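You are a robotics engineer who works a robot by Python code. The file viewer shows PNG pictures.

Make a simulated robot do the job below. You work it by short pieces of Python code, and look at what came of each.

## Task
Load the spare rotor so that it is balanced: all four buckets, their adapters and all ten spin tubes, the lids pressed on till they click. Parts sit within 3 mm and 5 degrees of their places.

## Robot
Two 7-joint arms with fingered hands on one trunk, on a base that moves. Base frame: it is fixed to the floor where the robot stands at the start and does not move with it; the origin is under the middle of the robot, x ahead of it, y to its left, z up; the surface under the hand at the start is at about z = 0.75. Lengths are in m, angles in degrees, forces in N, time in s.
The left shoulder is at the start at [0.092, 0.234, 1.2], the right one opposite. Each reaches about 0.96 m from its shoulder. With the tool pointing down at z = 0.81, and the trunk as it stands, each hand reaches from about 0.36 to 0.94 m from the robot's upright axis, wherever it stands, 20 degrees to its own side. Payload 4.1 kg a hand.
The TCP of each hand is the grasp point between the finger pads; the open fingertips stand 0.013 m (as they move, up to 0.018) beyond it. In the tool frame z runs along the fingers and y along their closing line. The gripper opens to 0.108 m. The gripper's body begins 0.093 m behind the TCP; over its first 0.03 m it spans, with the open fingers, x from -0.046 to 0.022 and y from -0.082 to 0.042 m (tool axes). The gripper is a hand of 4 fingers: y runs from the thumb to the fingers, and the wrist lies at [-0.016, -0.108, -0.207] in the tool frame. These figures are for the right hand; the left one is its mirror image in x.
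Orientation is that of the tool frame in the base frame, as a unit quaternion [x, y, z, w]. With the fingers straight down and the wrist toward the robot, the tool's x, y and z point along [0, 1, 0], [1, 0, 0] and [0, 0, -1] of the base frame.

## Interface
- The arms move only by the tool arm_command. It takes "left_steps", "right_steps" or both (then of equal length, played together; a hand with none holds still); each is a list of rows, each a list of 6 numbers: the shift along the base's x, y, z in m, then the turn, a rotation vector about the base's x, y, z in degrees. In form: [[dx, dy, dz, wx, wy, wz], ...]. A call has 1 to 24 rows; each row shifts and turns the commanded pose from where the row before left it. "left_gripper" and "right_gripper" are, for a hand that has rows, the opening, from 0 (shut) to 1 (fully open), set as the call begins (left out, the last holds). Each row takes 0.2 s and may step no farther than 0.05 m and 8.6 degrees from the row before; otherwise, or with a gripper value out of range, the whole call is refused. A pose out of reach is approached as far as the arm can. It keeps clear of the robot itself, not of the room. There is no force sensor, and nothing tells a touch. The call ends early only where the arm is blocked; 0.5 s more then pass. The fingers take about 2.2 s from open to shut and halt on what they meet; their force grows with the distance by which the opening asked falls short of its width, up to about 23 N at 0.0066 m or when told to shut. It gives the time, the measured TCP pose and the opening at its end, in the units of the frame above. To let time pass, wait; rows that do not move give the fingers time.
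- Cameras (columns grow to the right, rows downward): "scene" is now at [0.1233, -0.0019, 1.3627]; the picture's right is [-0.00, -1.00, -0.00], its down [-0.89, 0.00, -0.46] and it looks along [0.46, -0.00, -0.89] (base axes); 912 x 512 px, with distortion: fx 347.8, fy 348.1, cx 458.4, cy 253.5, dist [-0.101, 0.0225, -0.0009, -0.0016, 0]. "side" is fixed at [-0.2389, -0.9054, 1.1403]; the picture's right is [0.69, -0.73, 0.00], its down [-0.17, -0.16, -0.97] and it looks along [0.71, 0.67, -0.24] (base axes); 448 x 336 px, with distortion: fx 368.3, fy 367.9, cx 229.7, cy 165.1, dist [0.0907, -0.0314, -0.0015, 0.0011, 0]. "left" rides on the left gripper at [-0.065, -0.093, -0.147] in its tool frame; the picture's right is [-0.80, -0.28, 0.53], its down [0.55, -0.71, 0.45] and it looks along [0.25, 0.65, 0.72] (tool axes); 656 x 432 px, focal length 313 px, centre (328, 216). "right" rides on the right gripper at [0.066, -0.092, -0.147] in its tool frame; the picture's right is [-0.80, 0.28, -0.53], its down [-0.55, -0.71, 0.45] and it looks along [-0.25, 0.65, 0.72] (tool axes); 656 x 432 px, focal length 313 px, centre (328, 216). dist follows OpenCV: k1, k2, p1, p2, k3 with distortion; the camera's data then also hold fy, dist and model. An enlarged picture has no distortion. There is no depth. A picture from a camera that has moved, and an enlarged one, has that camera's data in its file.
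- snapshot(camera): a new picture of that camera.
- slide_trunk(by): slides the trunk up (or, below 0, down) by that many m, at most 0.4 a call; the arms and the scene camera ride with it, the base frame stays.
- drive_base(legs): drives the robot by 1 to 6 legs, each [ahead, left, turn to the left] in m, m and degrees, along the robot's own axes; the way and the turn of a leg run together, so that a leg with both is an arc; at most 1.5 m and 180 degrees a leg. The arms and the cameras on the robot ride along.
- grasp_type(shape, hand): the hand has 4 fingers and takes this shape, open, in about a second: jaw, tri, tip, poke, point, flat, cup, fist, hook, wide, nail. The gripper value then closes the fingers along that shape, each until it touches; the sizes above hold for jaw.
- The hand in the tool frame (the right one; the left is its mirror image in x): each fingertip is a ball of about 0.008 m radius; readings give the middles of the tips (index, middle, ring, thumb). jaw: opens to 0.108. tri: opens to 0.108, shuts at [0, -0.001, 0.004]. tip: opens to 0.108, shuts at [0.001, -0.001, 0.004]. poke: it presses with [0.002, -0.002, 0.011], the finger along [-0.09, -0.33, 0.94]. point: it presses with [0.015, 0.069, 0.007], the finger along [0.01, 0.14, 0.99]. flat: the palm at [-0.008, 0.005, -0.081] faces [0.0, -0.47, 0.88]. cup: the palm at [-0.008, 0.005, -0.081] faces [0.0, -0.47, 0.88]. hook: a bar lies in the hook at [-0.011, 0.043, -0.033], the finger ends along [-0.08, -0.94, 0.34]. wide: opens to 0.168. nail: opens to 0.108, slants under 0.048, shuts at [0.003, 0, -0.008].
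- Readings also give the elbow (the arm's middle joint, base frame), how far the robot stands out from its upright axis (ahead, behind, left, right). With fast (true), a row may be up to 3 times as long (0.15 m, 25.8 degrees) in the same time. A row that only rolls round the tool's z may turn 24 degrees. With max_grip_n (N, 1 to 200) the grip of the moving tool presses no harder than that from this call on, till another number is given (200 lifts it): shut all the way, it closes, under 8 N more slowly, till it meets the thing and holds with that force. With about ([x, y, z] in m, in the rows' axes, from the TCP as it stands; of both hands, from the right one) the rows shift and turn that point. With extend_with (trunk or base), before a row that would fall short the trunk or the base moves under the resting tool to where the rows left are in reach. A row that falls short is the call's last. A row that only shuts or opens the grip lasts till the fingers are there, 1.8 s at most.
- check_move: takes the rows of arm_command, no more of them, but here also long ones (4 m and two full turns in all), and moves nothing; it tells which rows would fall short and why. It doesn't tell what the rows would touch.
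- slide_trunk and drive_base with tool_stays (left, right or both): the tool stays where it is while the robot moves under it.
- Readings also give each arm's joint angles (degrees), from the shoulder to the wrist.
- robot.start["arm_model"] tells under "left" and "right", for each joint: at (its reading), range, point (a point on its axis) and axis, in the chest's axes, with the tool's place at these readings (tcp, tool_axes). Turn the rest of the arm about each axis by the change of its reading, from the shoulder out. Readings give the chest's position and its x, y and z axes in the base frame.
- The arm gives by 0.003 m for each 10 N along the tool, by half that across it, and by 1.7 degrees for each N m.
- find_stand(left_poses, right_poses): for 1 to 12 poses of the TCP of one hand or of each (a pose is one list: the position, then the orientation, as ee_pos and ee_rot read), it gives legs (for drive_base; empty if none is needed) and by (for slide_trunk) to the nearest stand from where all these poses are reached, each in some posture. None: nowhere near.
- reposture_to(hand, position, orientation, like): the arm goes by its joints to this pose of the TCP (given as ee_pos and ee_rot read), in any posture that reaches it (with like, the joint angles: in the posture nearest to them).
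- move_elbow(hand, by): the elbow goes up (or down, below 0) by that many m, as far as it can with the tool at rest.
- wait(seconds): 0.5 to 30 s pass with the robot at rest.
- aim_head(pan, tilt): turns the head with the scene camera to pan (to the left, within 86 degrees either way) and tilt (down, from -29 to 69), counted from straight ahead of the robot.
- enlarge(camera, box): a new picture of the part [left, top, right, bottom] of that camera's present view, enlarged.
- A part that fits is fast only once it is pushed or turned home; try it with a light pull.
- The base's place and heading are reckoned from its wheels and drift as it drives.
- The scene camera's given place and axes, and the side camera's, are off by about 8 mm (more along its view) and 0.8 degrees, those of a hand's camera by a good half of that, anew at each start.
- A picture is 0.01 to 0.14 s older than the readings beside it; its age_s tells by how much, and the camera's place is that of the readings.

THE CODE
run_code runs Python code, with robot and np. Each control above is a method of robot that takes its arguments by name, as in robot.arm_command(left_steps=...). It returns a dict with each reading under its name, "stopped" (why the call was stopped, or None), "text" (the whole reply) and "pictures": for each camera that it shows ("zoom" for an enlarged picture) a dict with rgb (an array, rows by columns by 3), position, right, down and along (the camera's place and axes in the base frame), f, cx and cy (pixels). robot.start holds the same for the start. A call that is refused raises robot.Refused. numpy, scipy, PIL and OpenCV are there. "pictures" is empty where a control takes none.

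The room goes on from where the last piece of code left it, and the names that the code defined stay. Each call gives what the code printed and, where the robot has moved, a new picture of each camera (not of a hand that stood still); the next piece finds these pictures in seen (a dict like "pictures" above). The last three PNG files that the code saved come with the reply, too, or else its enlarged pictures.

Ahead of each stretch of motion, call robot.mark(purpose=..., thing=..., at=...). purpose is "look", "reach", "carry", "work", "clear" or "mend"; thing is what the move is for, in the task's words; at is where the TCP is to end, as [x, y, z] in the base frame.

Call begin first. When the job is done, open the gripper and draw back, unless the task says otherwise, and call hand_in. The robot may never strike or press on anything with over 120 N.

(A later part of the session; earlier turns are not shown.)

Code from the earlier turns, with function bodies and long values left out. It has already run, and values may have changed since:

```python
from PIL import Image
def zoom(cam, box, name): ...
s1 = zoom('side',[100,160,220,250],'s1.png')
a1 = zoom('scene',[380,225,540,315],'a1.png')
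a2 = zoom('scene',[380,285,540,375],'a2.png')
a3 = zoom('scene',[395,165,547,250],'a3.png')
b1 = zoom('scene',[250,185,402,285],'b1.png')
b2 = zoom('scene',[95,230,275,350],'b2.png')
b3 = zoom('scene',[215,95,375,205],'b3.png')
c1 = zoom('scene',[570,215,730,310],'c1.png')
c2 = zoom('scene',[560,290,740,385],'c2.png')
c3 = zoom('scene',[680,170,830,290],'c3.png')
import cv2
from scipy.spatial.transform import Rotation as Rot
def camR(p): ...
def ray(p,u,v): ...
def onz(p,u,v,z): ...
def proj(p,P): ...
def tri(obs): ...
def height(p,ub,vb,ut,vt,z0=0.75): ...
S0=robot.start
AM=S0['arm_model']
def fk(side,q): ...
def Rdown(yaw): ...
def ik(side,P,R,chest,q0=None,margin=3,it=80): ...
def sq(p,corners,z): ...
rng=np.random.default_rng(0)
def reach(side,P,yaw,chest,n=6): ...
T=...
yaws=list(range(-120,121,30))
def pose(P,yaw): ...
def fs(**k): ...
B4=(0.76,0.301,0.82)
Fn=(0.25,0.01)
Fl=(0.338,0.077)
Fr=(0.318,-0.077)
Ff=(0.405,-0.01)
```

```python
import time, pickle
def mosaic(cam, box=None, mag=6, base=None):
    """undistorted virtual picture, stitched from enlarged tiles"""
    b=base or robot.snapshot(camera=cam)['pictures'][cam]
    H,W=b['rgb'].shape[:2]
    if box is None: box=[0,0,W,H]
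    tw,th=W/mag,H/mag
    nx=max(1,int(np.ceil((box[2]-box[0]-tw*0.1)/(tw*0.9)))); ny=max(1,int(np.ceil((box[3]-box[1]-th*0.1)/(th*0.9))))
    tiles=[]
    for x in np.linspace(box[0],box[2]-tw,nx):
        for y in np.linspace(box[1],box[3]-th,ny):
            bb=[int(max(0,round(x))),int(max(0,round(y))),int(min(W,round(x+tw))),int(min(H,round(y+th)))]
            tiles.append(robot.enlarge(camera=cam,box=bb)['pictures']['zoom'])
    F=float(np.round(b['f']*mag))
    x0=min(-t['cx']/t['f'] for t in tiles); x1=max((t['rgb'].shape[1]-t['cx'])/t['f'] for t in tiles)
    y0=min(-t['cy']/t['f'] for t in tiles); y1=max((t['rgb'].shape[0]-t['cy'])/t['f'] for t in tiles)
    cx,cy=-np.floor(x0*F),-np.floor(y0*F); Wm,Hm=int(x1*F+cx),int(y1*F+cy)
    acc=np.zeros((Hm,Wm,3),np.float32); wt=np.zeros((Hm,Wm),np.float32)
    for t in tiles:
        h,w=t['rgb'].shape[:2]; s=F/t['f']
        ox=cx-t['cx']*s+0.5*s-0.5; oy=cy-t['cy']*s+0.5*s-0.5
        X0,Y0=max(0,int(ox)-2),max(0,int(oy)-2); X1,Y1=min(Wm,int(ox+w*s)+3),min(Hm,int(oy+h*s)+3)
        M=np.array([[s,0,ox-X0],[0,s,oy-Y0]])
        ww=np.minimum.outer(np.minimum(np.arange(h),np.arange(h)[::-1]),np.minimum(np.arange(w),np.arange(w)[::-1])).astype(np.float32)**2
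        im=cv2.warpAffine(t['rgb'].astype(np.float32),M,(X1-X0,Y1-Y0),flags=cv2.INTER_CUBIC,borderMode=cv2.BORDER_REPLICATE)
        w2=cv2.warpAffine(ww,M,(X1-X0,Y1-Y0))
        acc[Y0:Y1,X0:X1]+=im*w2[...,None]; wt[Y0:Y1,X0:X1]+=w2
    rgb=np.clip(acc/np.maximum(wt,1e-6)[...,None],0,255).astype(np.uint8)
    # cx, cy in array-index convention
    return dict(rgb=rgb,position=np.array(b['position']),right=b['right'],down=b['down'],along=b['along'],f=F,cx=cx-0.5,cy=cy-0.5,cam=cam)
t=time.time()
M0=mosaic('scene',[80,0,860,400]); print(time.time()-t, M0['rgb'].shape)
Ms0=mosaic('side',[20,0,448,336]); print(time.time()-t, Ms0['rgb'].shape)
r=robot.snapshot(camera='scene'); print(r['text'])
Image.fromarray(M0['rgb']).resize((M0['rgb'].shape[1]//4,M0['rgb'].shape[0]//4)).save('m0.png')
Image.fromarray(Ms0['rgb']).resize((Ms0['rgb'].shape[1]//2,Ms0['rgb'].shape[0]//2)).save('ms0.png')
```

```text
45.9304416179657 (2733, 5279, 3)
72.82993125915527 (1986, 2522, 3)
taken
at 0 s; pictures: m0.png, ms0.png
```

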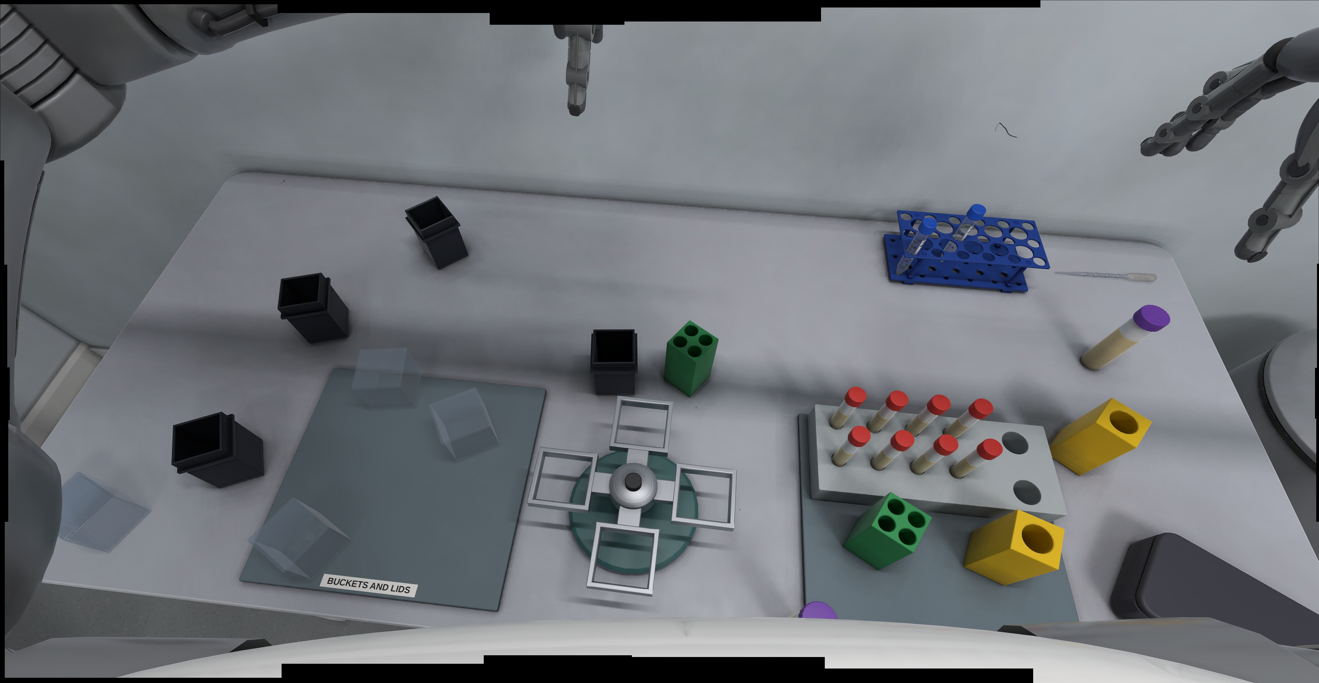

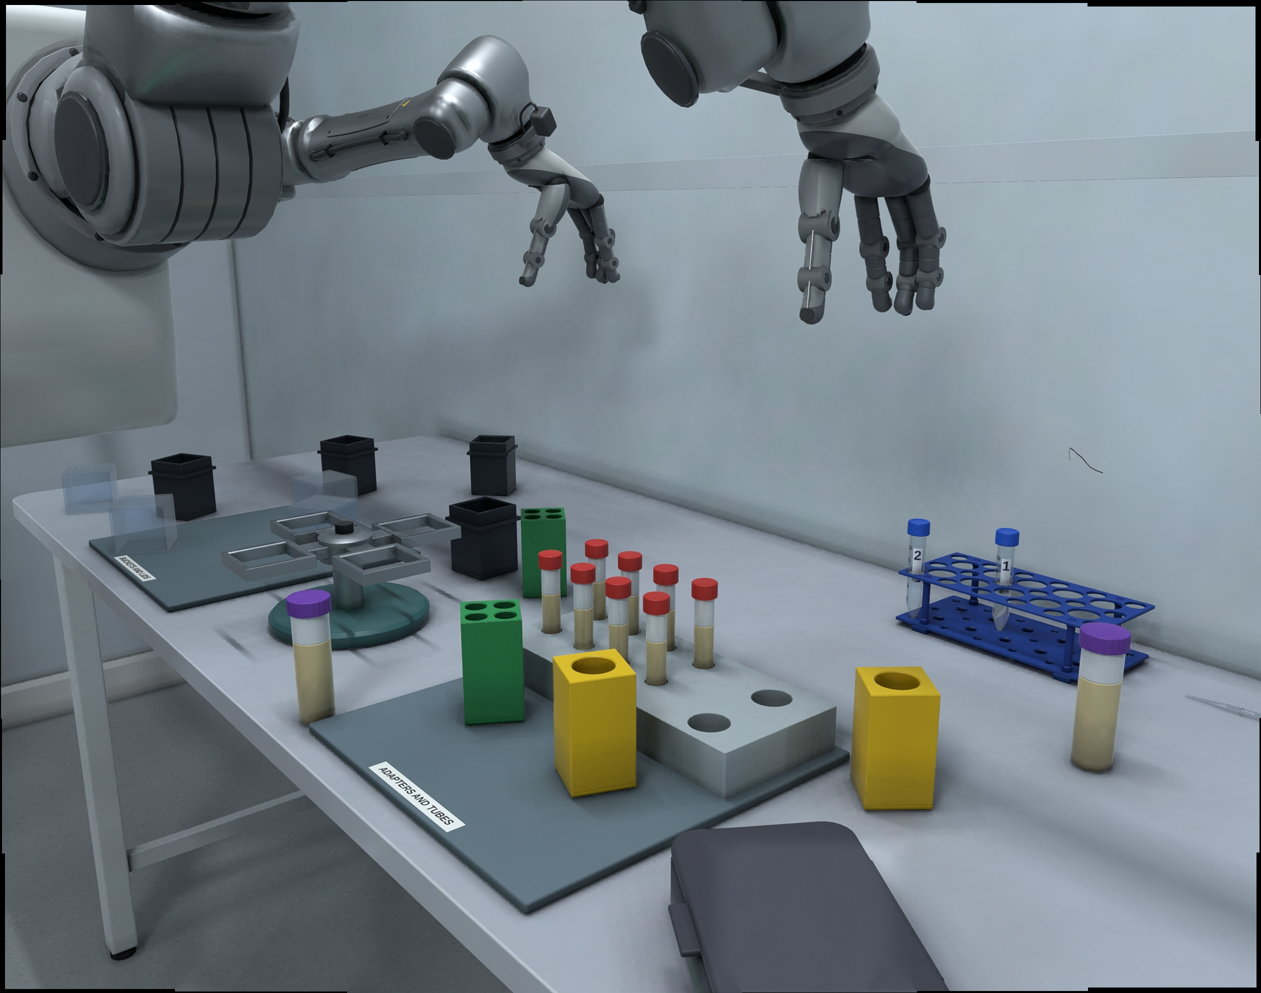

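```python
def crop(p,box,scale=1,gamma=1.0,name=None):
    x0,y0,x1,y1=map(int,box); H,W=p['rgb'].shape[:2]
    x0=max(0,x0);y0=max(0,y0);x1=min(W,x1);y1=min(H,y1)
    im=p['rgb'][y0:y1,x0:x1]
    if scale!=1: im=cv2.resize(im,None,fx=scale,fy=scale,interpolation=cv2.INTER_CUBIC if scale>1 else cv2.INTER_AREA)
    if gamma!=1: im=(255*(im/255.)**gamma).astype(np.uint8)
    q=dict(p); q['rgb']=np.ascontiguousarray(im); q['f']=p['f']*scale; q['cx']=(p['cx']-x0+0.5)*scale-0.5; q['cy']=(p['cy']-y0+0.5)*scale-0.5
    if name: Image.fromarray(q['rgb']).save(name)
    return q
k1=crop(Ms0,[620,850,1180,1220],2.2,0.55,'k1.png')
k2=crop(Ms0,[420,980,940,1320],2.4,0.8,'k2.png')
k3=crop(M0,[660,1620,1100,1980],2.5,0.45,'k3.png')
```

```text
at 0 s; pictures: k1.png, k2.png, k3.png
```

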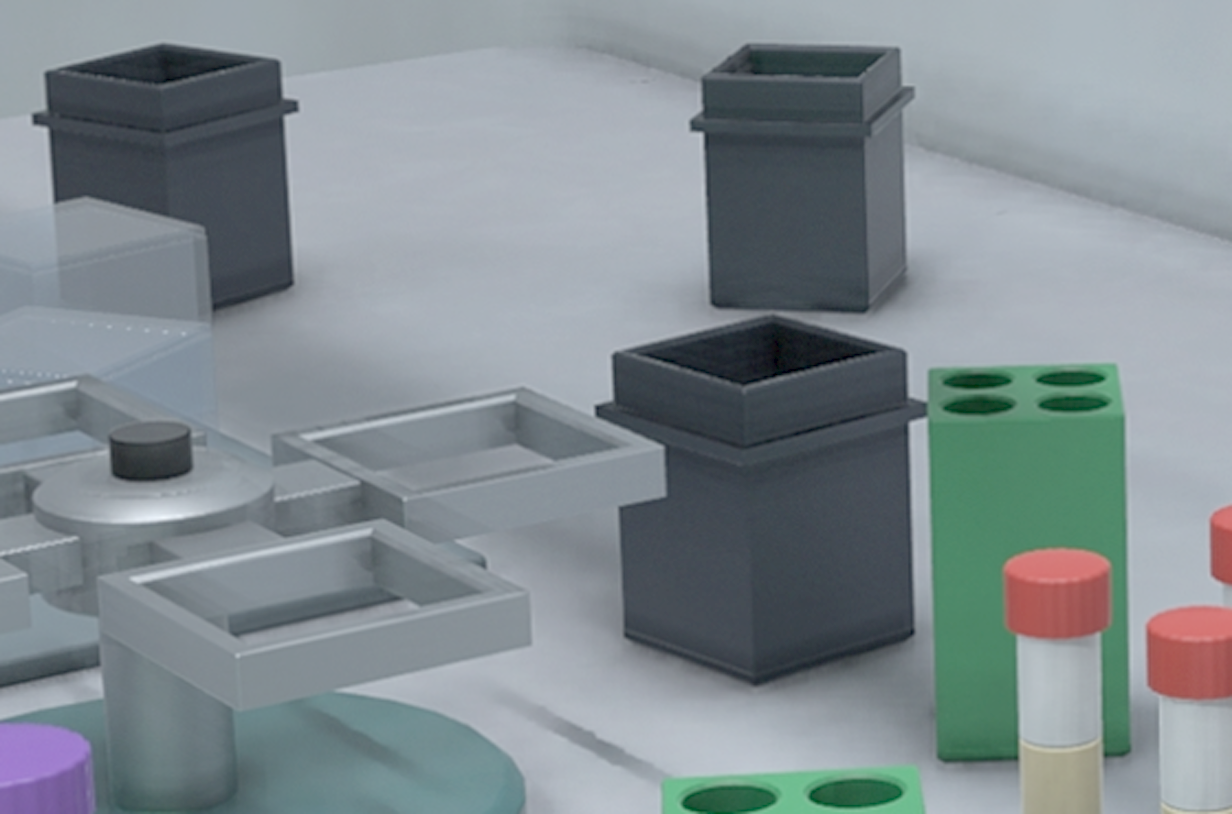

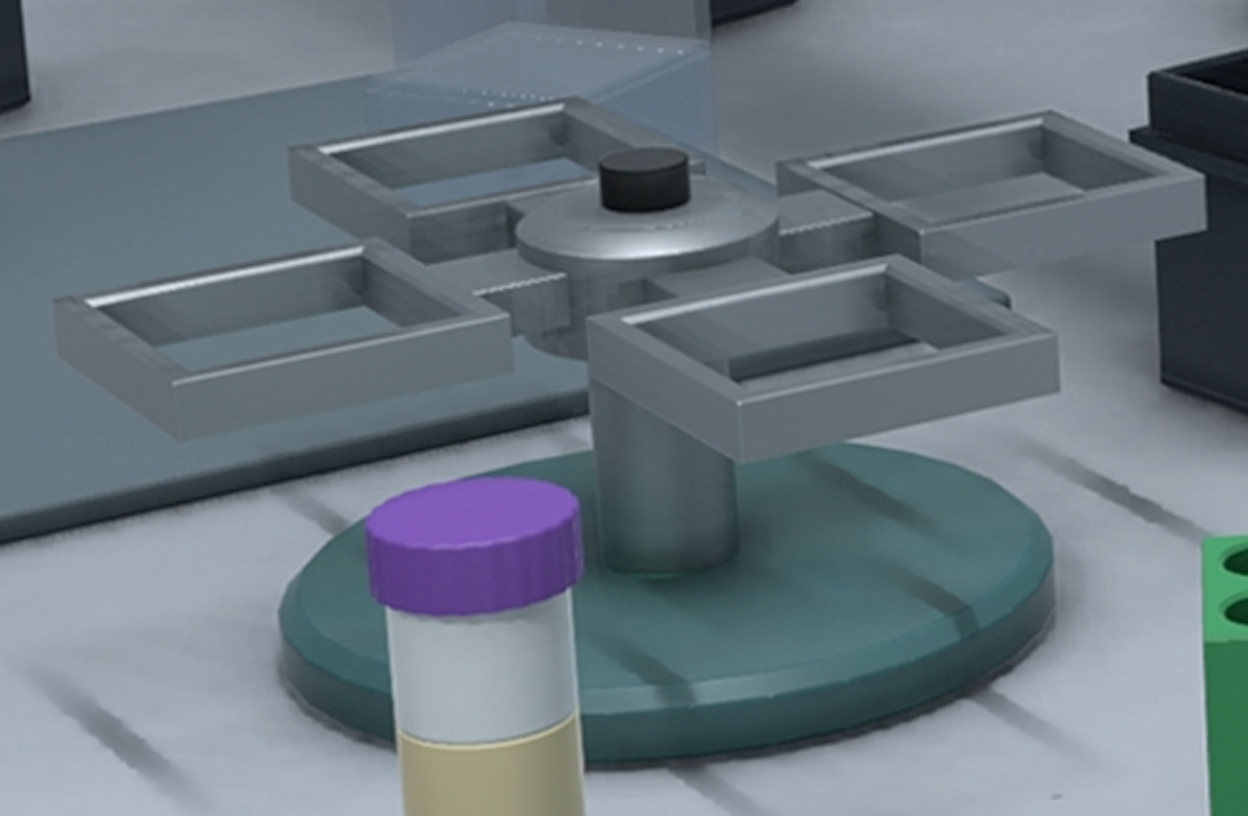

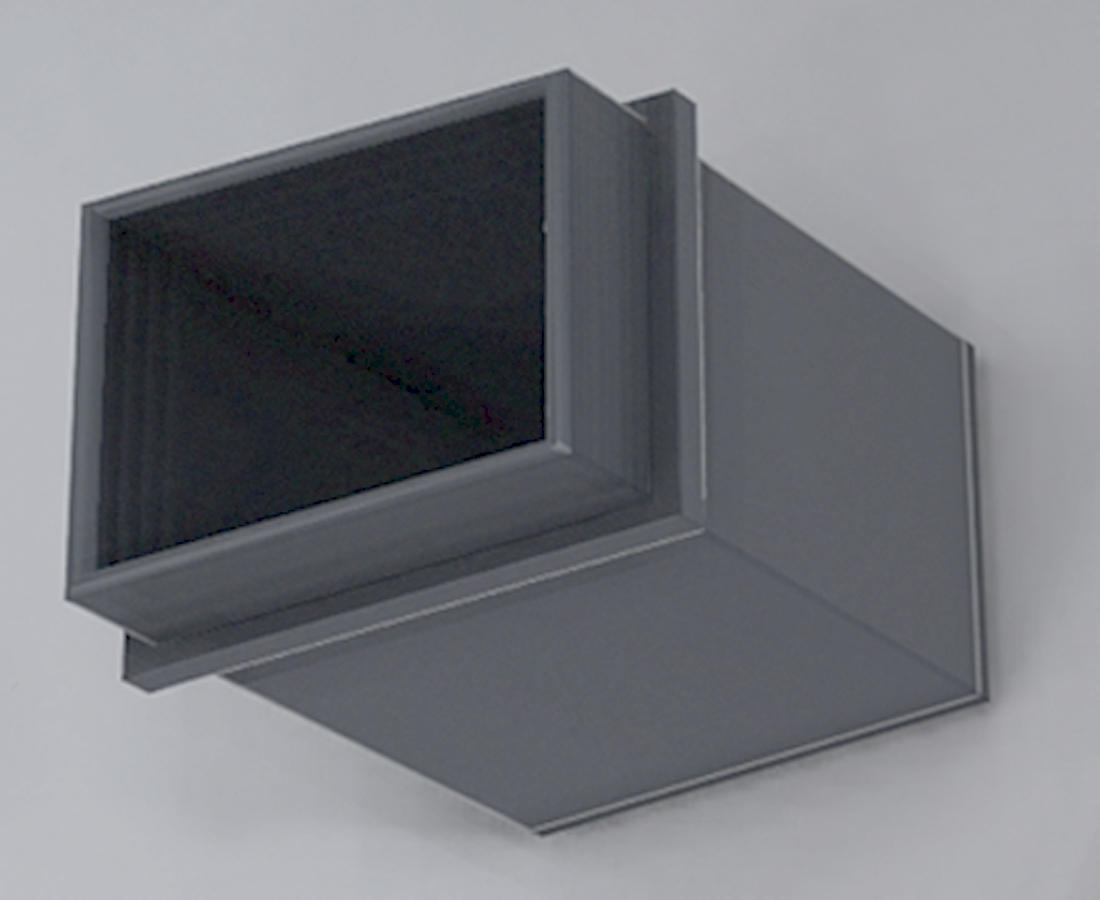

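```python
lib = r'''
import numpy as np, cv2
from scipy.spatial.transform import Rotation as Rot
from scipy.ndimage import map_coordinates, gaussian_filter1d
from PIL import Image
X={}      # all parameters
OBJ={}    # name -> type
PK=('x','y','z','rx','ry','yaw')
def rz(a):
    c,s=np.cos(np.radians(a)),np.sin(np.radians(a)); return np.array([[c,-s,0],[s,c,0],[0,0,1.]])
def rv(v):
    return cv2.Rodrigues(np.radians(np.array(v,float)))[0]
def addobj(n,t,x,y,z,yaw=0,rx=0,ry=0):
    OBJ[n]=t
    for k,v in zip(PK,(x,y,z,rx,ry,yaw)): X[n+'.'+k]=float(v)
def opose(n):
    g=lambda k:X[n+'.'+k]
    return rv([g('rx'),g('ry'),0])@rz(g('yaw')), np.array([g('x'),g('y'),g('z')+X['table']])
def setpose(n,R,t):
    zz=R[:,2]; ax=np.cross([0,0,1.],zz); s=np.linalg.norm(ax); v=ax/s*np.degrees(np.arctan2(s,zz[2])) if s>1e-9 else np.zeros(3)
    Q=rv(v).T@R
    for k,val in zip(PK,(t[0],t[1],t[2]-X['table'],v[0],v[1],np.degrees(np.arctan2(Q[1,0],Q[0,0])))): X[n+'.'+k]=float(val)
def nomR(p):
    if '_R' not in p:
        R=np.stack([p['right'],p['down'],p['along']],1).astype(float); u,s,vt=np.linalg.svd(R); p['_R']=u@vt
    return p['_R']
def campose(p):
    R=nomR(p); t=np.array(p['position'],float); c='cam_'+p['cam']
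    d=[X.get(c+'.'+k,0.) for k in ('x','y','z','rx','ry','rz')]
    t=t+R@np.array(d[:3]); R=R@rv(d[3:])
    if p.get('adj'):
        a=p['adj']; d=[X.get(a+'.'+k,0.) for k in ('x','y','z','rx','ry','rz')]
        Q=rv(d[3:]); t=t+np.array(d[:3]); R=Q@R
    if p.get('base'):
        b=p['base']; d=[X.get(b+'.'+k,0.) for k in ('x','y','z','rx','ry','rz')]
        Q=rv(d[3:]); t=Q@t+np.array(d[:3]); R=Q@R
    return R,t
def cproj(p,P,cp=None):
    R,t=cp or campose(p); c=(np.atleast_2d(P)-t)@R
    return np.stack([c[:,0]/c[:,2]*p['f']+p['cx'],c[:,1]/c[:,2]*p['f']+p['cy']],1)
def cray(p,u,v):
    R,t=campose(p); d=R@np.array([(u-p['cx'])/p['f'],(v-p['cy'])/p['f'],1.]); return t,d/np.linalg.norm(d)
def conz(p,u,v,z):
    o,d=cray(p,u,v); return o+d*(z-o[2])/d[2]
def ctri(obs):
    A=np.zeros((3,3)); b=np.zeros(3); rs=[cray(*o) for o in obs]
    for o,d in rs:
        M=np.eye(3)-np.outer(d,d); A+=M; b+=M@o
    P=np.linalg.solve(A,b); return P,np.array([np.linalg.norm(np.cross(P-o,d)) for o,d in rs])
def seg(a,b,n,m=0.1):
    a=np.array(a,float);b=np.array(b,float); s=np.linspace(m,1-m,n)[:,None]; d=b-a
    return a+s*d, np.tile(d/np.linalg.norm(d),(n,1))
CS=[(1,1),(-1,1),(-1,-1),(1,-1)]
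def rect(w,z,n=8,c=(0,0),l=None):
    l=w if l is None else l
    P=[(c[0]+a*w/2,c[1]+b*l/2,z) for a,b in CS]; return [seg(P[i],P[(i+1)%4],n) for i in range(4)]
def verts(w,z0,z1,n=6,c=(0,0),l=None):
    l=w if l is None else l
    return [seg((c[0]+a*w/2,c[1]+b*l/2,z0),(c[0]+a*w/2,c[1]+b*l/2,z1),n) for a,b in CS]
def circ(r,z,n=20,c=(0,0)):
    a=np.arange(n)*2*np.pi/n
    return [(np.stack([c[0]+r*np.cos(a),c[1]+r*np.sin(a),np.full(n,z)],1),np.stack([-np.sin(a),np.cos(a),0*a],1))]
def sil(r,z0,z1,C,n=6,c=(0,0),m=0.1):
    dx,dy=C[0]-c[0],C[1]-c[1]; D=np.hypot(dx,dy); a0=np.arctan2(dy,dx); da=np.arccos(min(1,r/D))
    return [seg((c[0]+r*np.cos(a),c[1]+r*np.sin(a),z0),(c[0]+r*np.cos(a),c[1]+r*np.sin(a),z1),n,m) for a in (a0-da,a0+da)]
def box(w,z0,z1,c=(0,0),l=None):
    l=w if l is None else l
    return ('b',np.array([c[0]-w/2,c[1]-l/2,z0]),np.array([c[0]+w/2,c[1]+l/2,z1]))
def ring(wo,wi,z0,z1,c=(0,0)):
    t=(wo-wi)/2; m=(wo+wi)/4
    return [box(t,z0,z1,(c[0]+m,c[1]),wo),box(t,z0,z1,(c[0]-m,c[1]),wo),box(wo,z0,z1,(c[0],c[1]+m),t),box(wo,z0,z1,(c[0],c[1]-m),t)]
FD=[(1,0),(0,1),(-1,0),(0,-1)]
def edges(t,C):
    g=lambda k:X[t+':'+k]
    if t=='bucket':
        return rect(g('w'),g('h'))+rect(g('wi'),g('h')-0.001)+rect(g('wf'),g('zf1'))+rect(g('wf'),g('zf0'))+rect(g('w'),0)+verts(g('w'),0,g('zf0'),8)+verts(g('w'),g('zf1'),g('h'),3)
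    if t in('green','yellow'):
        w,h=X['ad:w'],X['ad:h']; E=rect(w,h)+rect(w,0)+verts(w,0,h,10)
        if t=='green':
            for a,b in CS: E+=circ(g('r'),h-0.0007,12,(a*g('s'),b*g('s')))
        else: E+=circ(g('r'),h-0.0007,24)
        return E
    if t=='lid': return rect(g('w'),g('h'))+rect(g('w'),0)+verts(g('w'),0,g('h'),8)
    if t=='rotor':
        E=[]
        for a,b in FD:
            c=(a*g('R'),b*g('R')); E+=rect(g('wo'),g('z1'),8,c)+rect(g('wo'),g('z0'),8,c)+rect(g('wi'),g('z0'),8,c)+verts(g('wo'),g('z0'),g('z1'),2,c)
        return E+circ(g('rk'),g('zk'),12)+sil(g('rk'),g('zk')-0.007,g('zk'),C,2,m=0.3)
    if t in('red','purple'):
        return circ(g('rc'),g('h'),24)+circ(g('rc'),g('h')-g('hc'),24)+sil(g('rc'),g('h')-g('hc'),g('h'),C,4,m=0.2)+sil(g('r'),0,g('h')-g('hc'),C,14,m=0.04)+circ(g('r'),0,16)
    if t=='rack':
        E=rect(g('w'),g('h'),12,l=g('l'))+rect(g('w'),0,12,l=g('l'))+verts(g('w'),0,g('h'),4,l=g('l'))
        return E+circ(g('rh'),g('h'),16,(g('hx'),g('hy')))+circ(g('rh'),g('h'),16,(-g('hx'),g('hy')))
    if t in('matL','matR'): return rect(g('w'),0.0,20,l=g('l'))+rect(g('w'),X['mat:h'],20,l=g('l'))
def solids(t):
    g=lambda k:X[t+':'+k]
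    if t=='bucket': return ring(g('w'),g('wi'),0,g('h')-0.001)+ring(g('w'),g('w')-0.002,0,g('h'))+[box(g('w'),0,0.003)]+ring(g('wf'),g('w')-0.002,g('zf0'),g('zf1'))
    if t in('green','yellow'): return [box(X['ad:w'],0,X['ad:h']-0.0007)]
    if t=='lid': return [box(g('w'),0,g('h'))]
    if t=='rotor':
        S=[('c',0.026,g('z0')-0.005,g('z1')+0.005),('c',g('rk'),g('z1'),g('zk')),('c',0.014,0,g('z0')),('c',0.072,0,0.012),box(0.09,g('z0'),g('z1')-0.001,l=0.023),box(0.023,g('z0'),g('z1')-0.001,l=0.09)]
        for a,b in FD: S+=ring(g('wo'),g('wi'),g('z0'),g('z1'),(a*g('R'),b*g('R')))
        return S
    if t in('red','purple'): return [('c',g('rc'),g('h')-g('hc'),g('h')),('c',g('r'),0,g('h'))]
    if t=='rack': return [box(g('w'),0,g('h'),l=g('l'))]
    if t in('matL','matR'): return [box(g('w'),0,X['mat:h'],l=g('l'))]
def hidden(P,C,names,e=0.0003):
    H=np.zeros(len(P),bool)
    for n in names:
        R,t=opose(n); p=(P-t)@R; c=(C-t)@R; d=c-p; d=np.where(np.abs(d)<1e-9,1e-9,d)
        for s in solids(OBJ[n]):
            if s[0]=='b':
                t0=(s[1]+e-p)/d; t1=(s[2]-e-p)/d; a=np.minimum(t0,t1).max(1); b=np.maximum(t0,t1).min(1)
            else:
                A=d[:,0]**2+d[:,1]**2; B=p[:,0]*d[:,0]+p[:,1]*d[:,1]; Cc=p[:,0]**2+p[:,1]**2-(s[1]-e)**2; D=B*B-A*Cc; sD=np.sqrt(np.maximum(D,0))
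                t0=(s[2]+e-p[:,2])/d[:,2]; t1=(s[3]-e-p[:,2])/d[:,2]
                a=np.maximum((-B-sD)/A,np.minimum(t0,t1)); b=np.where(D>0,np.minimum((-B+sD)/A,np.maximum(t0,t1)),-1)
            H|=(b>np.maximum(a,0))&(a<1)
    return H
def wpts(n,C):
    R,t=opose(n); E=edges(OBJ[n],(C-t)@R)
    return np.vstack([e[0] for e in E])@R.T+t, np.vstack([e[1] for e in E])@R.T
def visible(p,n,names):
    cp=campose(p); C=cp[1]; P,T=wpts(n,C); uv=cproj(p,P,cp); H,W=p['rgb'].shape[:2]
    depth=(P-C)@cp[0][:,2]
    ok=(depth>0.03)&(uv[:,0]>8)&(uv[:,0]<W-8)&(uv[:,1]>8)&(uv[:,1]<H-8)
    if ok.any():
        occ=[m for m in names if m==n or OBJ[m]!='lid']
        if n not in occ: occ.append(n)
        ok&=~hidden(P,C,occ)
    for poly in p.get('mask',[]):
        for i in np.where(ok)[0]:
            if cv2.pointPolygonTest(np.array(poly,np.float32),(float(uv[i,0]),float(uv[i,1])),False)>=0: ok[i]=False
    tv=cproj(p,P+T*1e-3,cp)-uv; tv/=np.linalg.norm(tv,axis=1)[:,None]+1e-12
    return np.where(ok)[0],uv,tv,depth
def feat(p):
    if '_g' not in p: p['_g']=np.sqrt(p['rgb'].astype(np.float32)+4)*16
    return p['_g']
def measure(p,n,names,rng_mm=1.5,thr=2.0):
    idx,uv,tv,depth=visible(p,n,names)
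    if len(idx)==0: return None
    uv=uv[idx];tv=tv[idx]; nv=np.stack([-tv[:,1],tv[:,0]],1); ppm=p['f']/np.median(depth[idx])*1e-3
    r=max(2.0,rng_mm*ppm); L=int(np.ceil(r*1.3))+4; s=np.arange(-L,L+0.01,0.5); al=np.linspace(-1,1,5)*max(1.5,0.8*ppm)
    pts=uv[:,None,None,:]+nv[:,None,None,:]*s[None,:,None,None]+tv[:,None,None,:]*al[None,None,:,None]
    G=feat(p); sh=pts.shape[:3]
    prof=cv2.remap(G,pts[...,0].reshape(sh[0],-1).astype(np.float32),pts[...,1].reshape(sh[0],-1).astype(np.float32),cv2.INTER_LINEAR,borderMode=cv2.BORDER_REPLICATE).reshape(*sh,3).mean(2)
    gr=np.linalg.norm(gaussian_filter1d(prof,max(1.6,0.3*ppm),axis=1,order=1,mode='nearest'),axis=2)*2/np.sqrt(3)
    pk=np.zeros_like(gr,bool); pk[:,1:-1]=(gr[:,1:-1]>=gr[:,:-2])&(gr[:,1:-1]>gr[:,2:]); pk&=np.abs(s)[None]<=r*1.3
    sc=np.where(pk,gr*np.exp(-0.5*(s/r*1.2)**2)[None],0); j=np.clip(sc.argmax(1),1,len(s)-2); i=np.arange(len(j))
    a,b,c=gr[i,j-1],gr[i,j],gr[i,j+1]; off=s[j]+0.5*np.clip(0.5*(a-c)/(a-2*b+c-1e-9),-1,1)
    th=thr*(0.35 if OBJ[n]=='lid' else 1); ok=(sc[i,j]>0)&(b>th)
    if ok.sum()<3: return None
    return dict(p=p,n=n,idx=idx[ok],q=(uv+nv*off[:,None])[ok],nv=nv[ok],w=np.clip(b[ok]/(th*5),0.25,1)*p.get('w',1)/ppm,ppm=ppm)
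def resid(m):
    cp=campose(m['p']); P,T=wpts(m['n'],cp[1]); uv=cproj(m['p'],P[m['idx']],cp)
    return ((uv-m['q'])*m['nv']).sum(1)*m['w']
def isang(k): return k.split('.')[-1] in('rx','ry','rz','yaw')
def deps(m,k):
    if k=='table': return True
    if ':' in k:
        t=k.split(':')[0]; o=OBJ[m['n']]; return t==o or (t=='ad' and o in('green','yellow')) or (t=='mat' and o.startswith('mat'))
    h=k.rsplit('.',1)[0]; p=m['p']; return h==m['n'] or h=='cam_'+p['cam'] or h==p.get('base') or h==p.get('adj')
def solve(ms,free,prior={},extra=None,iters=4,sig=0.25,verbose=False):
    """residuals in mm; prior: name -> (value, sigma)"""
    for k in free: X.setdefault(k,0.)
    for it in range(iters):
        A=np.zeros((len(free),len(free))); b=np.zeros(len(free)); allr=[]
        for m in ms:
            r=resid(m); allr.append(r); w=1/(1+(r/sig)**2)/sig**2*m.get('k',1)
            js=[j for j,k in enumerate(free) if deps(m,k)]
            if not js: continue
            J=np.zeros((len(r),len(js)))
            for c,j in enumerate(js):
                k=free[j]; h=0.01 if isang(k) else 2e-5; X[k]+=h; J[:,c]=(resid(m)-r)/h; X[k]-=h
            A[np.ix_(js,js)]+=J.T@(J*w[:,None]); b[js]+=J.T@(w*r)
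        if extra:
            r=extra(); J=np.zeros((len(r),len(free)))
            for j,k in enumerate(free):
                h=0.01 if isang(k) else 2e-5; X[k]+=h; J[:,j]=(extra()-r)/h; X[k]-=h
            A+=J.T@J; b+=J.T@r
        for j,k in enumerate(free):
            if k in prior: v,s=prior[k]; A[j,j]+=1/s**2; b[j]+=(X[k]-v)/s**2
            else: A[j,j]+=1/(20. if isang(k) else 0.02)**2
        d=-np.linalg.solve(A,b)
        for j,k in enumerate(free): X[k]+=d[j]
    allr=np.concatenate([resid(m) for m in ms]) if ms else np.zeros(1)
    sd=dict(zip(free,np.sqrt(np.diag(np.linalg.inv(A)))))
    if verbose: print('n',len(allr),'median |r| mm',round(float(np.median(np.abs(allr))),3),'inl',round(float((np.abs(allr)<0.4).mean()),2))
    return sd
def overlay(p,names,name=None,box=None,scale=1,gamma=0.7,ms=None,occ=None):
    H,W=p['rgb'].shape[:2]; x0,y0,x1,y1=map(int,box or (0,0,W,H)); x0=max(0,x0);y0=max(0,y0);x1=min(W,x1);y1=min(H,y1)
    im=cv2.resize(p['rgb'][y0:y1,x0:x1],None,fx=scale,fy=scale,interpolation=cv2.INTER_CUBIC if scale>=1 else cv2.INTER_AREA)
    im=np.ascontiguousarray((255*(im/255.)**gamma).astype(np.uint8)); f=lambda q:tuple(int(round(v*16)) for v in (q-np.array([x0,y0])+0.5)*scale-0.5)
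    for n in names:
        idx,uv,tv,_=visible(p,n,occ or names)
        for i in idx: cv2.line(im,f(uv[i]-tv[i]*3/scale),f(uv[i]+tv[i]*3/scale),(0,255,255) if OBJ[n] in('red','purple') else (255,0,60),1,cv2.LINE_AA,4)
    if name: Image.fromarray(im).save(name)
    return im
def show(n): return n+' '+' '.join('%s=%.4f'%(k,X[n+'.'+k]+(X['table'] if k=='z' else 0)) if k in 'xyz' else '%s=%.2f'%(k,X[n+'.'+k]) for k in PK)
'''
open('lib.py','w').write(lib); exec(lib)
X.update({'table':0.75,'mat:h':0.003,'bucket:w':0.053,'bucket:wi':0.048,'bucket:h':0.0746,'bucket:wf':0.060,'bucket:zf0':0.057,'bucket:zf1':0.060,
'ad:w':0.046,'ad:h':0.083,'green:r':0.0086,'green:s':0.0105,'yellow:r':0.015,'lid:w':0.0605,'lid:h':0.051,
'rotor:R':0.078,'rotor:wo':0.0665,'rotor:wi':0.055,'rotor:z1':0.08,'rotor:z0':0.068,'rotor:rk':0.009,'rotor:zk':0.097,
'red:rc':0.0098,'red:hc':0.013,'red:h':0.1,'red:r':0.008,'purple:rc':0.016,'purple:hc':0.012,'purple:h':0.1,'purple:r':0.014,'rack:h':0.036})
for n,x,y,yw in [('B1',.5181,.0248,.2),('B2',.3917,.5029,19.6),('B3',.6124,.449,11.7),('B4',.7601,.3009,36.3)]: addobj(n,'bucket',x,y,0,yw)
for n,x,y,z,yw in [('L1',.4314,.2136,.003,24.9),('L2',.5011,.3258,.003,3.3),('L3',.2844,.3783,.003,-35.4),('L4',.3195,.6335,0,-29.6)]: addobj(n,'lid',x,y,z,yw)
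addobj('G1','green',.5194,-.0745,0,-41.2); addobj('G2','green',.2847,-.2789,0.003,-37.4)
addobj('Y1','yellow',.2657,-.4134,.003,-27.6); addobj('Y2','yellow',.4013,-.5632,0,-44.9)
addobj('ROT','rotor',.3277,.0003,0,-7.3)
P=onz(c3,534,66,0.85); addobj('P1','purple',P[0],P[1],0); addobj('P2','purple',.189,-.1715,0)
for i,(u,v) in enumerate([(177,93),(318,106),(459,120),(601,133),(189,226),(336,241),(482,255),(630,270)]):
    P=onz(c1,u,v,0.858); addobj('T%d'%(i+1),'red',P[0],P[1],0.008); print(P)
print('rack',sq(c1,[(38,125),(810,199),(889,499),(53,412)],0.789))
print(onz(c1,714,255,0.789),onz(c1,755,422,0.789))
print('matL',sq(M0,[(333*4,368*4),(547*4,389*4),(498*4,610*4),(240*4,579*4)],0.753))
```

```text
[ 0.4247 -0.2506  0.858 ]
[ 0.4194 -0.2964  0.858 ]
[ 0.4138 -0.3417  0.858 ]
[ 0.4086 -0.3871  0.858 ]
[ 0.3751 -0.2446  0.858 ]
[ 0.3695 -0.2904  0.858 ]
[ 0.3643 -0.3356  0.858 ]
[ 0.3588 -0.3809  0.858 ]
rack (array([ 0.3787, -0.3617,  0.789 ]), np.float64(-6.9), array([0.2801, 0.115 , 0.2786, 0.115 ]))
[ 0.3968 -0.4649  0.789 ] [ 0.3331 -0.4575  0.789 ]
matL (array([0.3727, 0.2861, 0.753 ]), np.float64(-6.6), array([0.3042, 0.2903, 0.3016, 0.2907]))
at 0 s; pictures: none, as the robot has not moved
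```

```python
addobj('RACK','rack',.3787,-.3617,0.003,-6.9); X.update({'rack:w':0.115,'rack:l':0.279,'rack:rh':0.016,'rack:hx':0.032,'rack:hy':-0.0985})
addobj('MATL','matL',.3727,.2861,0,-6.8); X.update({'matL:w':0.29,'matL:l':0.303})
Mr0=mosaic('right',[0,130,420,432],mag=4)
Image.fromarray(Mr0['rgb']).save('mr0.png')
names=list(OBJ)
CK=('x','y','z','rx','ry','rz')
def camprior(c,sp,sa): return {f'cam_{c}.{k}':(0,sa if k[0]=='r' else sp) for k in CK}
PRI={}; PRI.update(camprior('scene',0.006,0.6)); PRI.update(camprior('side',0.008,0.6)); PRI.update(camprior('left',0.003,0.35)); PRI.update(camprior('right',0.003,0.35))
# first: side camera only
for rg in (5,3,2):
    ms=[m for m in (measure(Ms0,n,names,rg) for n in names if OBJ[n]!='lid') if m]
    solve(ms,[f'cam_side.{k}' for k in CK],PRI,sig=rg*0.4,verbose=True)
print({k:round(v,4) for k,v in X.items() if k.startswith('cam')})
overlay(Ms0,names,'o1.png',[100,820,1500,1650],1)
overlay(M0,names,'o2.png',[2050,1250,4400,2500],0.6)
```

```text
n 1928 median |r| mm 1.22 inl 0.2
n 1896 median |r| mm 0.686 inl 0.34
n 1896 median |r| mm 0.532 inl 0.41
{'cam_side.x': np.float64(0.0141), 'cam_side.y': np.float64(0.0002), 'cam_side.z': np.float64(0.0071), 'cam_side.rx': np.float64(-0.1516), 'cam_side.ry': np.float64(-0.9088), 'cam_side.rz': np.float64(-0.0652)}
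at 0 s; pictures: mr0.png, o1.png, o2.png
```

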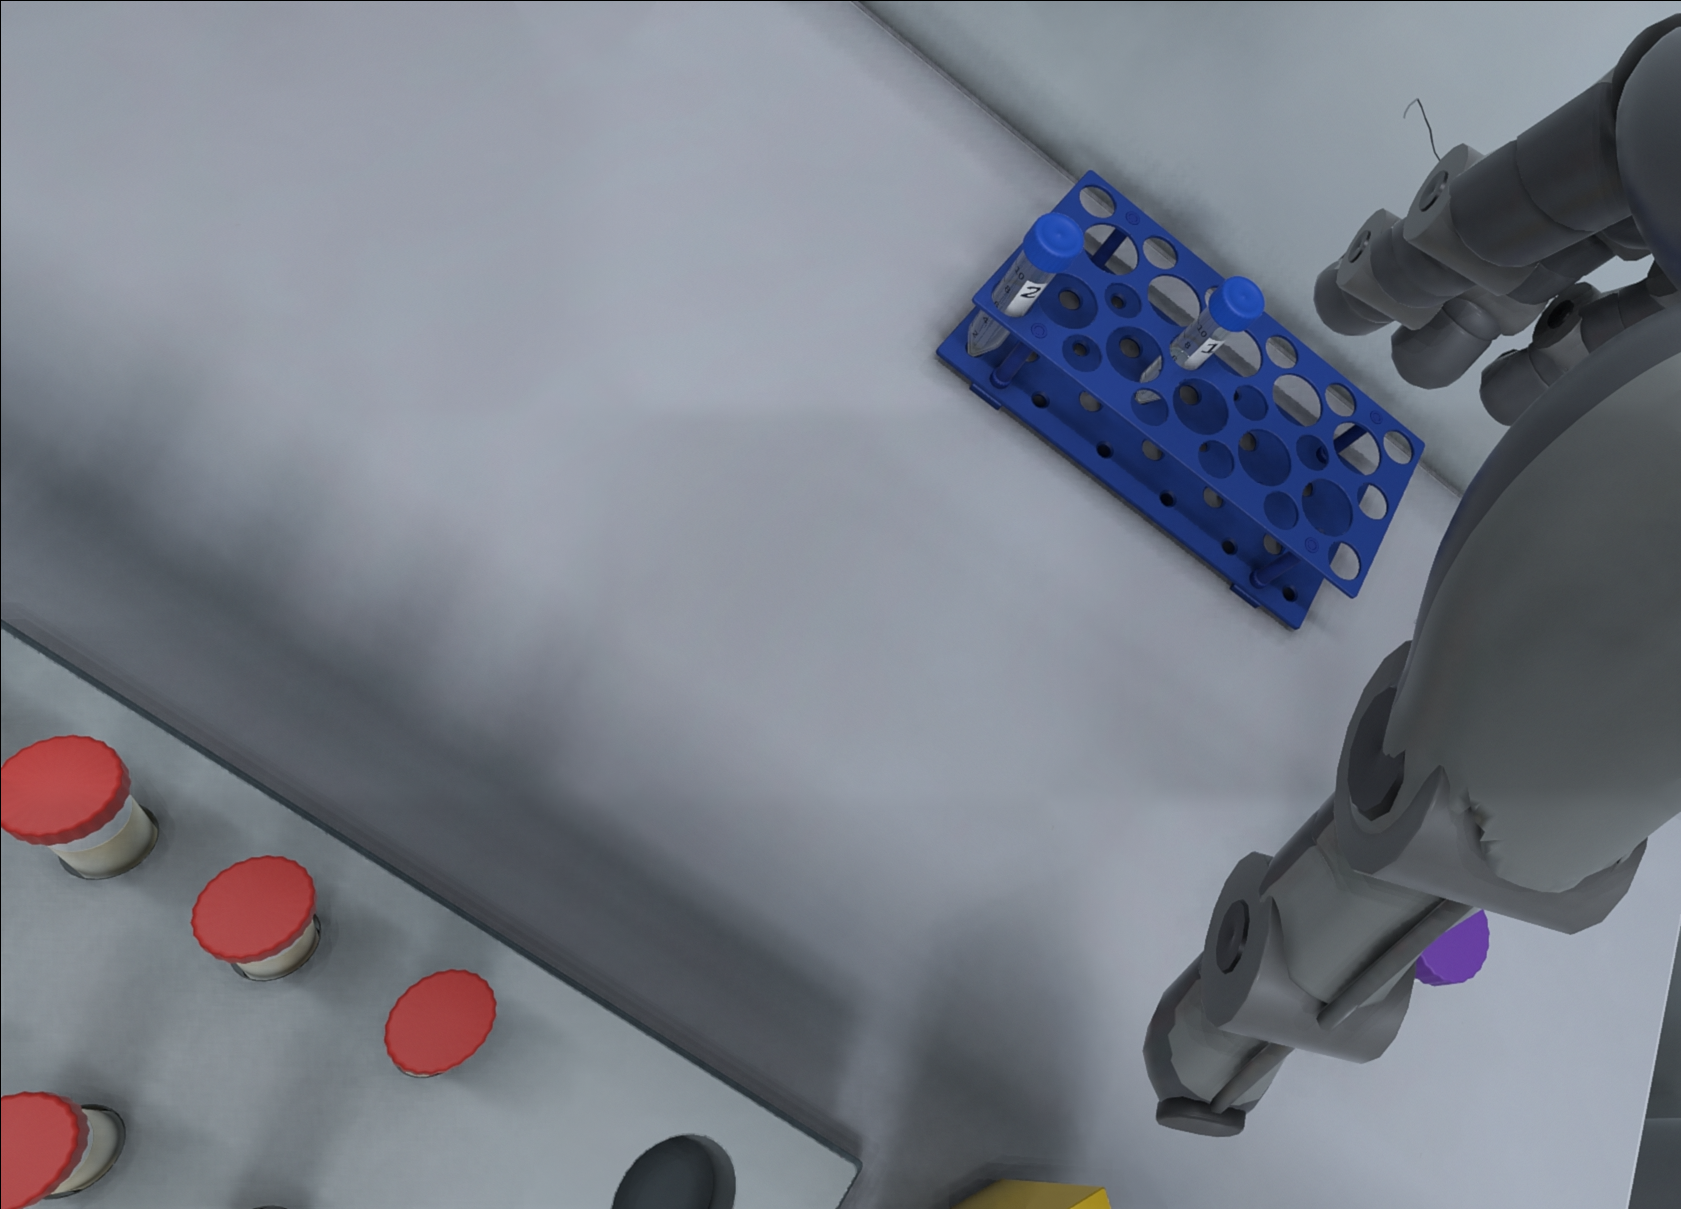

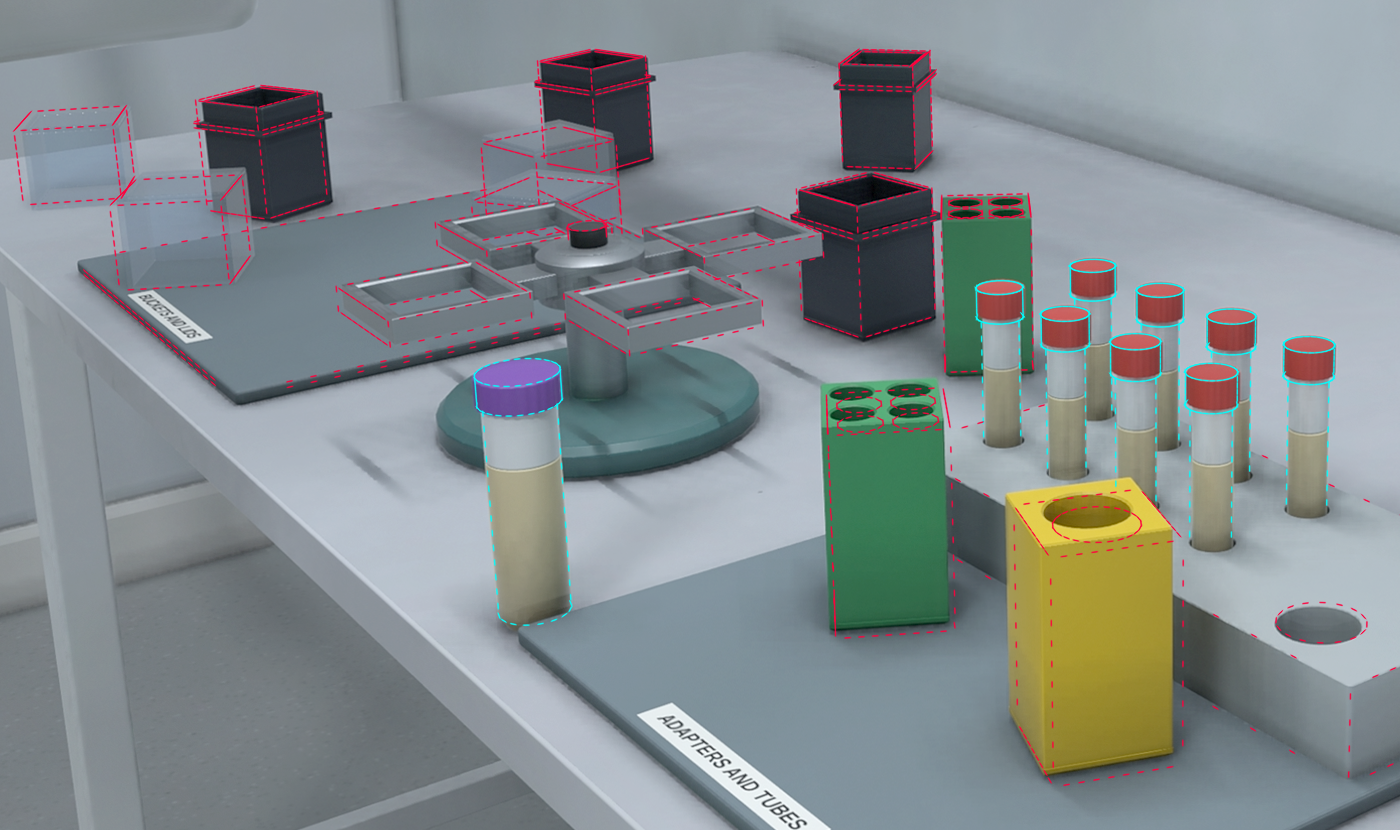

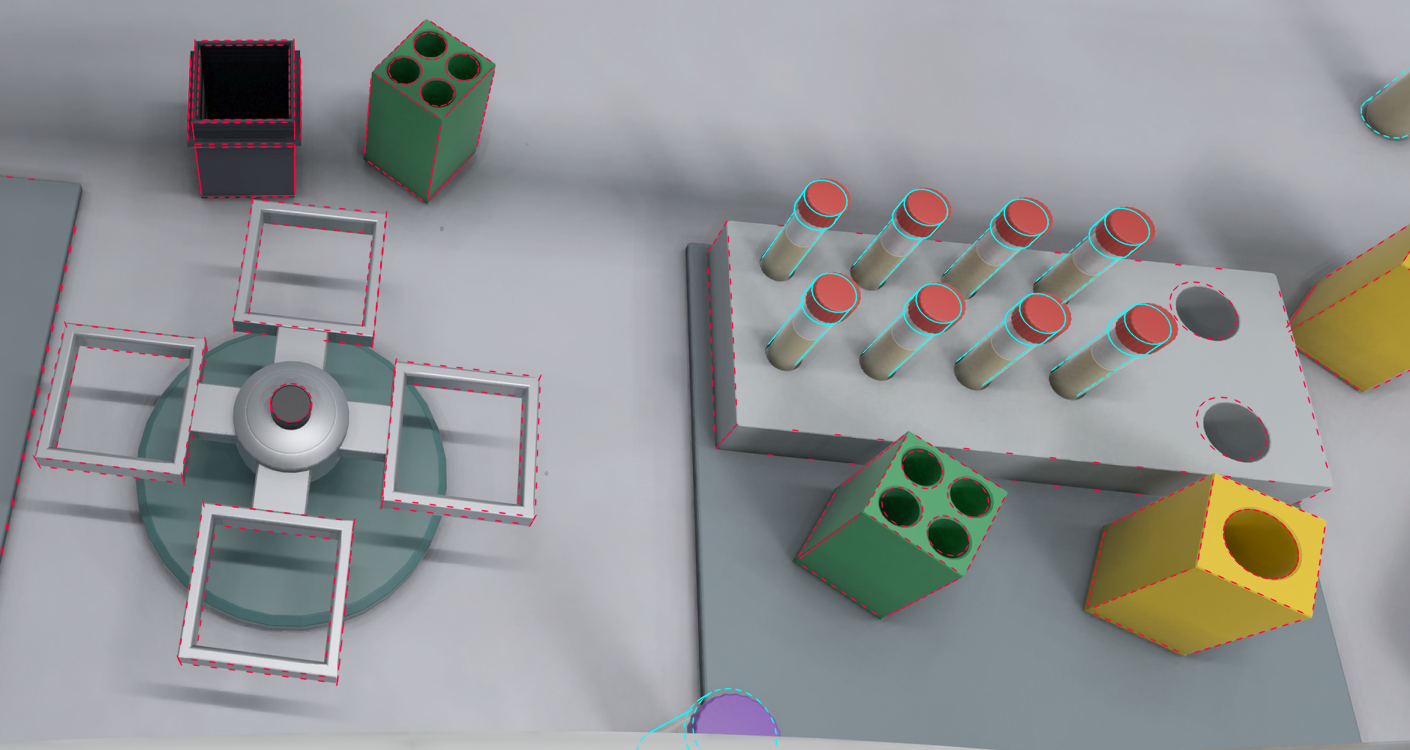

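```python
def slide(n,dz,p=M0,href=0.08):
    # move object along the camera ray so that it rises by dz
    R,t=opose(n); C=campose(p)[1]; P=t+[0,0,href]; Q=C+(P-C)*(P[2]+dz-C[2])/(P[2]-C[2])
    X[n+'.x'],X[n+'.y']=Q[0],Q[1]; X[n+'.z']+=dz
X['mat:h']=0.006
for n in ('G2','Y1','L1','L2','L3'): slide(n,0.003)
X['RACK.z']=0.006; X['rack:h']=0.033; X['rack:hy']=-0.100
for i in range(8):
    X['T%d.y'%(i+1)]-=0.001
X['rotor:z1']=0.081;X['rotor:z0']=0.069
M0['mask']=[[(0,2490),(5279,2490),(5279,2733),(0,2733)],[(0,1700),(230,1850),(260,2000),(180,2400),(0,2600)]]
Mr0['mask']=[[(1100,1209),(1100,1000),(1300,500),(1300,200),(1681,0),(1681,1209)]]
Ms0['w']=1.0
def posefree(ns,keys=('x','y','yaw')):
    return [n+'.'+k for n in ns for k in keys if not(k=='yaw' and OBJ[n] in('red','purple'))]
dims=[k for k in X if ':' in k]
reds=['T%d'%(i+1) for i in range(8)]
onmat=['G2','Y1','L1','L2','L3','RACK']
def extra0():
    r=[(X[n+'.z']-X['mat:h'])/1e-4 for n in onmat]+[(X[n+'.z']-X['T1.z'])/1e-4 for n in reds[1:]]+[(X['red:h']-X['purple:h'])/3e-4]
    return np.array(r)
PRI['table']=(0.75,0.006)
for rg in (3,2.5,2,1.5,1.2):
    ms=[m for m in (measure(p,n,names,rg) for p in (M0,Ms0) for n in names) if m]
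    free=posefree(names)+[n+'.z' for n in onmat+reds]+dims+[f'cam_{c}.{k}' for c in('side','scene') for k in CK]+['table']
    sd=solve(ms,free,PRI,extra0,iters=3,sig=rg*0.3,verbose=True)
print({k:round(float(v),4) for k,v in X.items() if k.startswith('cam') or ':' in k or k=='table'})
for n in names: print(show(n))
overlay(Ms0,names,'o1.png',[100,820,1500,1650],1)
overlay(M0,names,'o2.png',[2050,1250,4400,2500],0.6)
overlay(M0,names,'o3.png',[150,750,2300,2500],0.65)
```

```text
n 4655 median |r| mm 0.215 inl 0.69
n 4685 median |r| mm 0.162 inl 0.78
n 4639 median |r| mm 0.15 inl 0.81
n 4609 median |r| mm 0.134 inl 0.84
n 4563 median |r| mm 0.125 inl 0.86
{'table': 0.7494, 'mat:h': 0.0076, 'bucket:w': 0.0525, 'bucket:wi': 0.0504, 'bucket:h': 0.0777, 'bucket:wf': 0.0598, 'bucket:zf0': 0.0582, 'bucket:zf1': 0.0627, 'ad:w': 0.0457, 'ad:h': 0.0847, 'green:r': 0.0084, 'green:s': 0.0112, 'yellow:r': 0.0149, 'lid:w': 0.0589, 'lid:h': 0.0553, 'rotor:R': 0.0769, 'rotor:wo': 0.0653, 'rotor:wi': 0.0542, 'rotor:z1': 0.083, 'rotor:z0': 0.0717, 'rotor:rk': 0.0088, 'rotor:zk': 0.0997, 'red:rc': 0.0101, 'red:hc': 0.0114, 'red:h': 0.1033, 'red:r': 0.0079, 'purple:rc': 0.0167, 'purple:hc': 0.0114, 'purple:h': 0.1033, 'purple:r': 0.0142, 'rack:h': 0.0341, 'rack:w': 0.1108, 'rack:l': 0.2794, 'rack:rh': 0.0152, 'rack:hx': 0.0319, 'rack:hy': -0.0997, 'matL:w': 0.2886, 'matL:l': 0.2992, 'cam_side.x': 0.0031, 'cam_side.y': -0.0037, 'cam_side.z': -0.0019, 'cam_side.rx': -0.3538, 'cam_side.ry': -0.4284, 'cam_side.rz': 0.1358, 'cam_scene.x': -0.0018, 'cam_scene.y': 0.0014, 'cam_scene.z': 0.0011, 'cam_scene.rx': -0.2206, 'cam_scene.ry': 0.4633, 'cam_scene.rz': 0.4484}
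B1 x=0.5130 y=0.0203 z=0.7494 rx=0.00 ry=0.00 yaw=-0.32
B2 x=0.3920 y=0.4956 z=0.7494 rx=0.00 ry=0.00 yaw=19.19
B3 x=0.6091 y=0.4387 z=0.7494 rx=0.00 ry=0.00 yaw=11.68
B4 x=0.7534 y=0.2907 z=0.7494 rx=0.00 ry=0.00 yaw=35.64
L1 x=0.4241 y=0.2058 z=0.7569 rx=0.00 ry=0.00 yaw=23.99
L2 x=0.4933 y=0.3149 z=0.7570 rx=0.00 ry=0.00 yaw=2.27
L3 x=0.2822 y=0.3684 z=0.7569 rx=0.00 ry=0.00 yaw=-35.85
L4 x=0.3195 y=0.6210 z=0.7494 rx=0.00 ry=0.00 yaw=-29.66
G1 x=0.5131 y=-0.0784 z=0.7494 rx=0.00 ry=0.00 yaw=-41.09
G2 x=0.2769 y=-0.2768 z=0.7572 rx=0.00 ry=0.00 yaw=-38.24
Y1 x=0.2569 y=-0.4100 z=0.7572 rx=0.00 ry=0.00 yaw=-28.02
Y2 x=0.3921 y=-0.5647 z=0.7494 rx=0.00 ry=0.00 yaw=-45.72
ROT x=0.3227 y=-0.0020 z=0.7494 rx=0.00 ry=0.00 yaw=-8.13
P1 x=0.5301 y=-0.6495 z=0.7494 rx=0.00 ry=0.00 yaw=0.00
P2 x=0.1815 y=-0.1723 z=0.7494 rx=0.00 ry=0.00 yaw=0.00
T1 x=0.4175 y=-0.2533 z=0.7572 rx=0.00 ry=0.00 yaw=0.00
T2 x=0.4117 y=-0.2988 z=0.7572 rx=0.00 ry=0.00 yaw=0.00
T3 x=0.4059 y=-0.3443 z=0.7572 rx=0.00 ry=0.00 yaw=0.00
T4 x=0.4002 y=-0.3898 z=0.7572 rx=0.00 ry=0.00 yaw=0.00
T5 x=0.3681 y=-0.2471 z=0.7572 rx=0.00 ry=0.00 yaw=0.00
T6 x=0.3623 y=-0.2926 z=0.7572 rx=0.00 ry=0.00 yaw=0.00
T7 x=0.3565 y=-0.3381 z=0.7572 rx=0.00 ry=0.00 yaw=0.00
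T8 x=0.3507 y=-0.3836 z=0.7572 rx=0.00 ry=0.00 yaw=0.00
RACK x=0.3685 y=-0.3627 z=0.7568 rx=0.00 ry=0.00 yaw=-7.21
MATL x=0.3687 y=0.2793 z=0.7494 rx=0.00 ry=0.00 yaw=-7.37
at 0 s; pictures: o1.png, o2.png, o3.png
```

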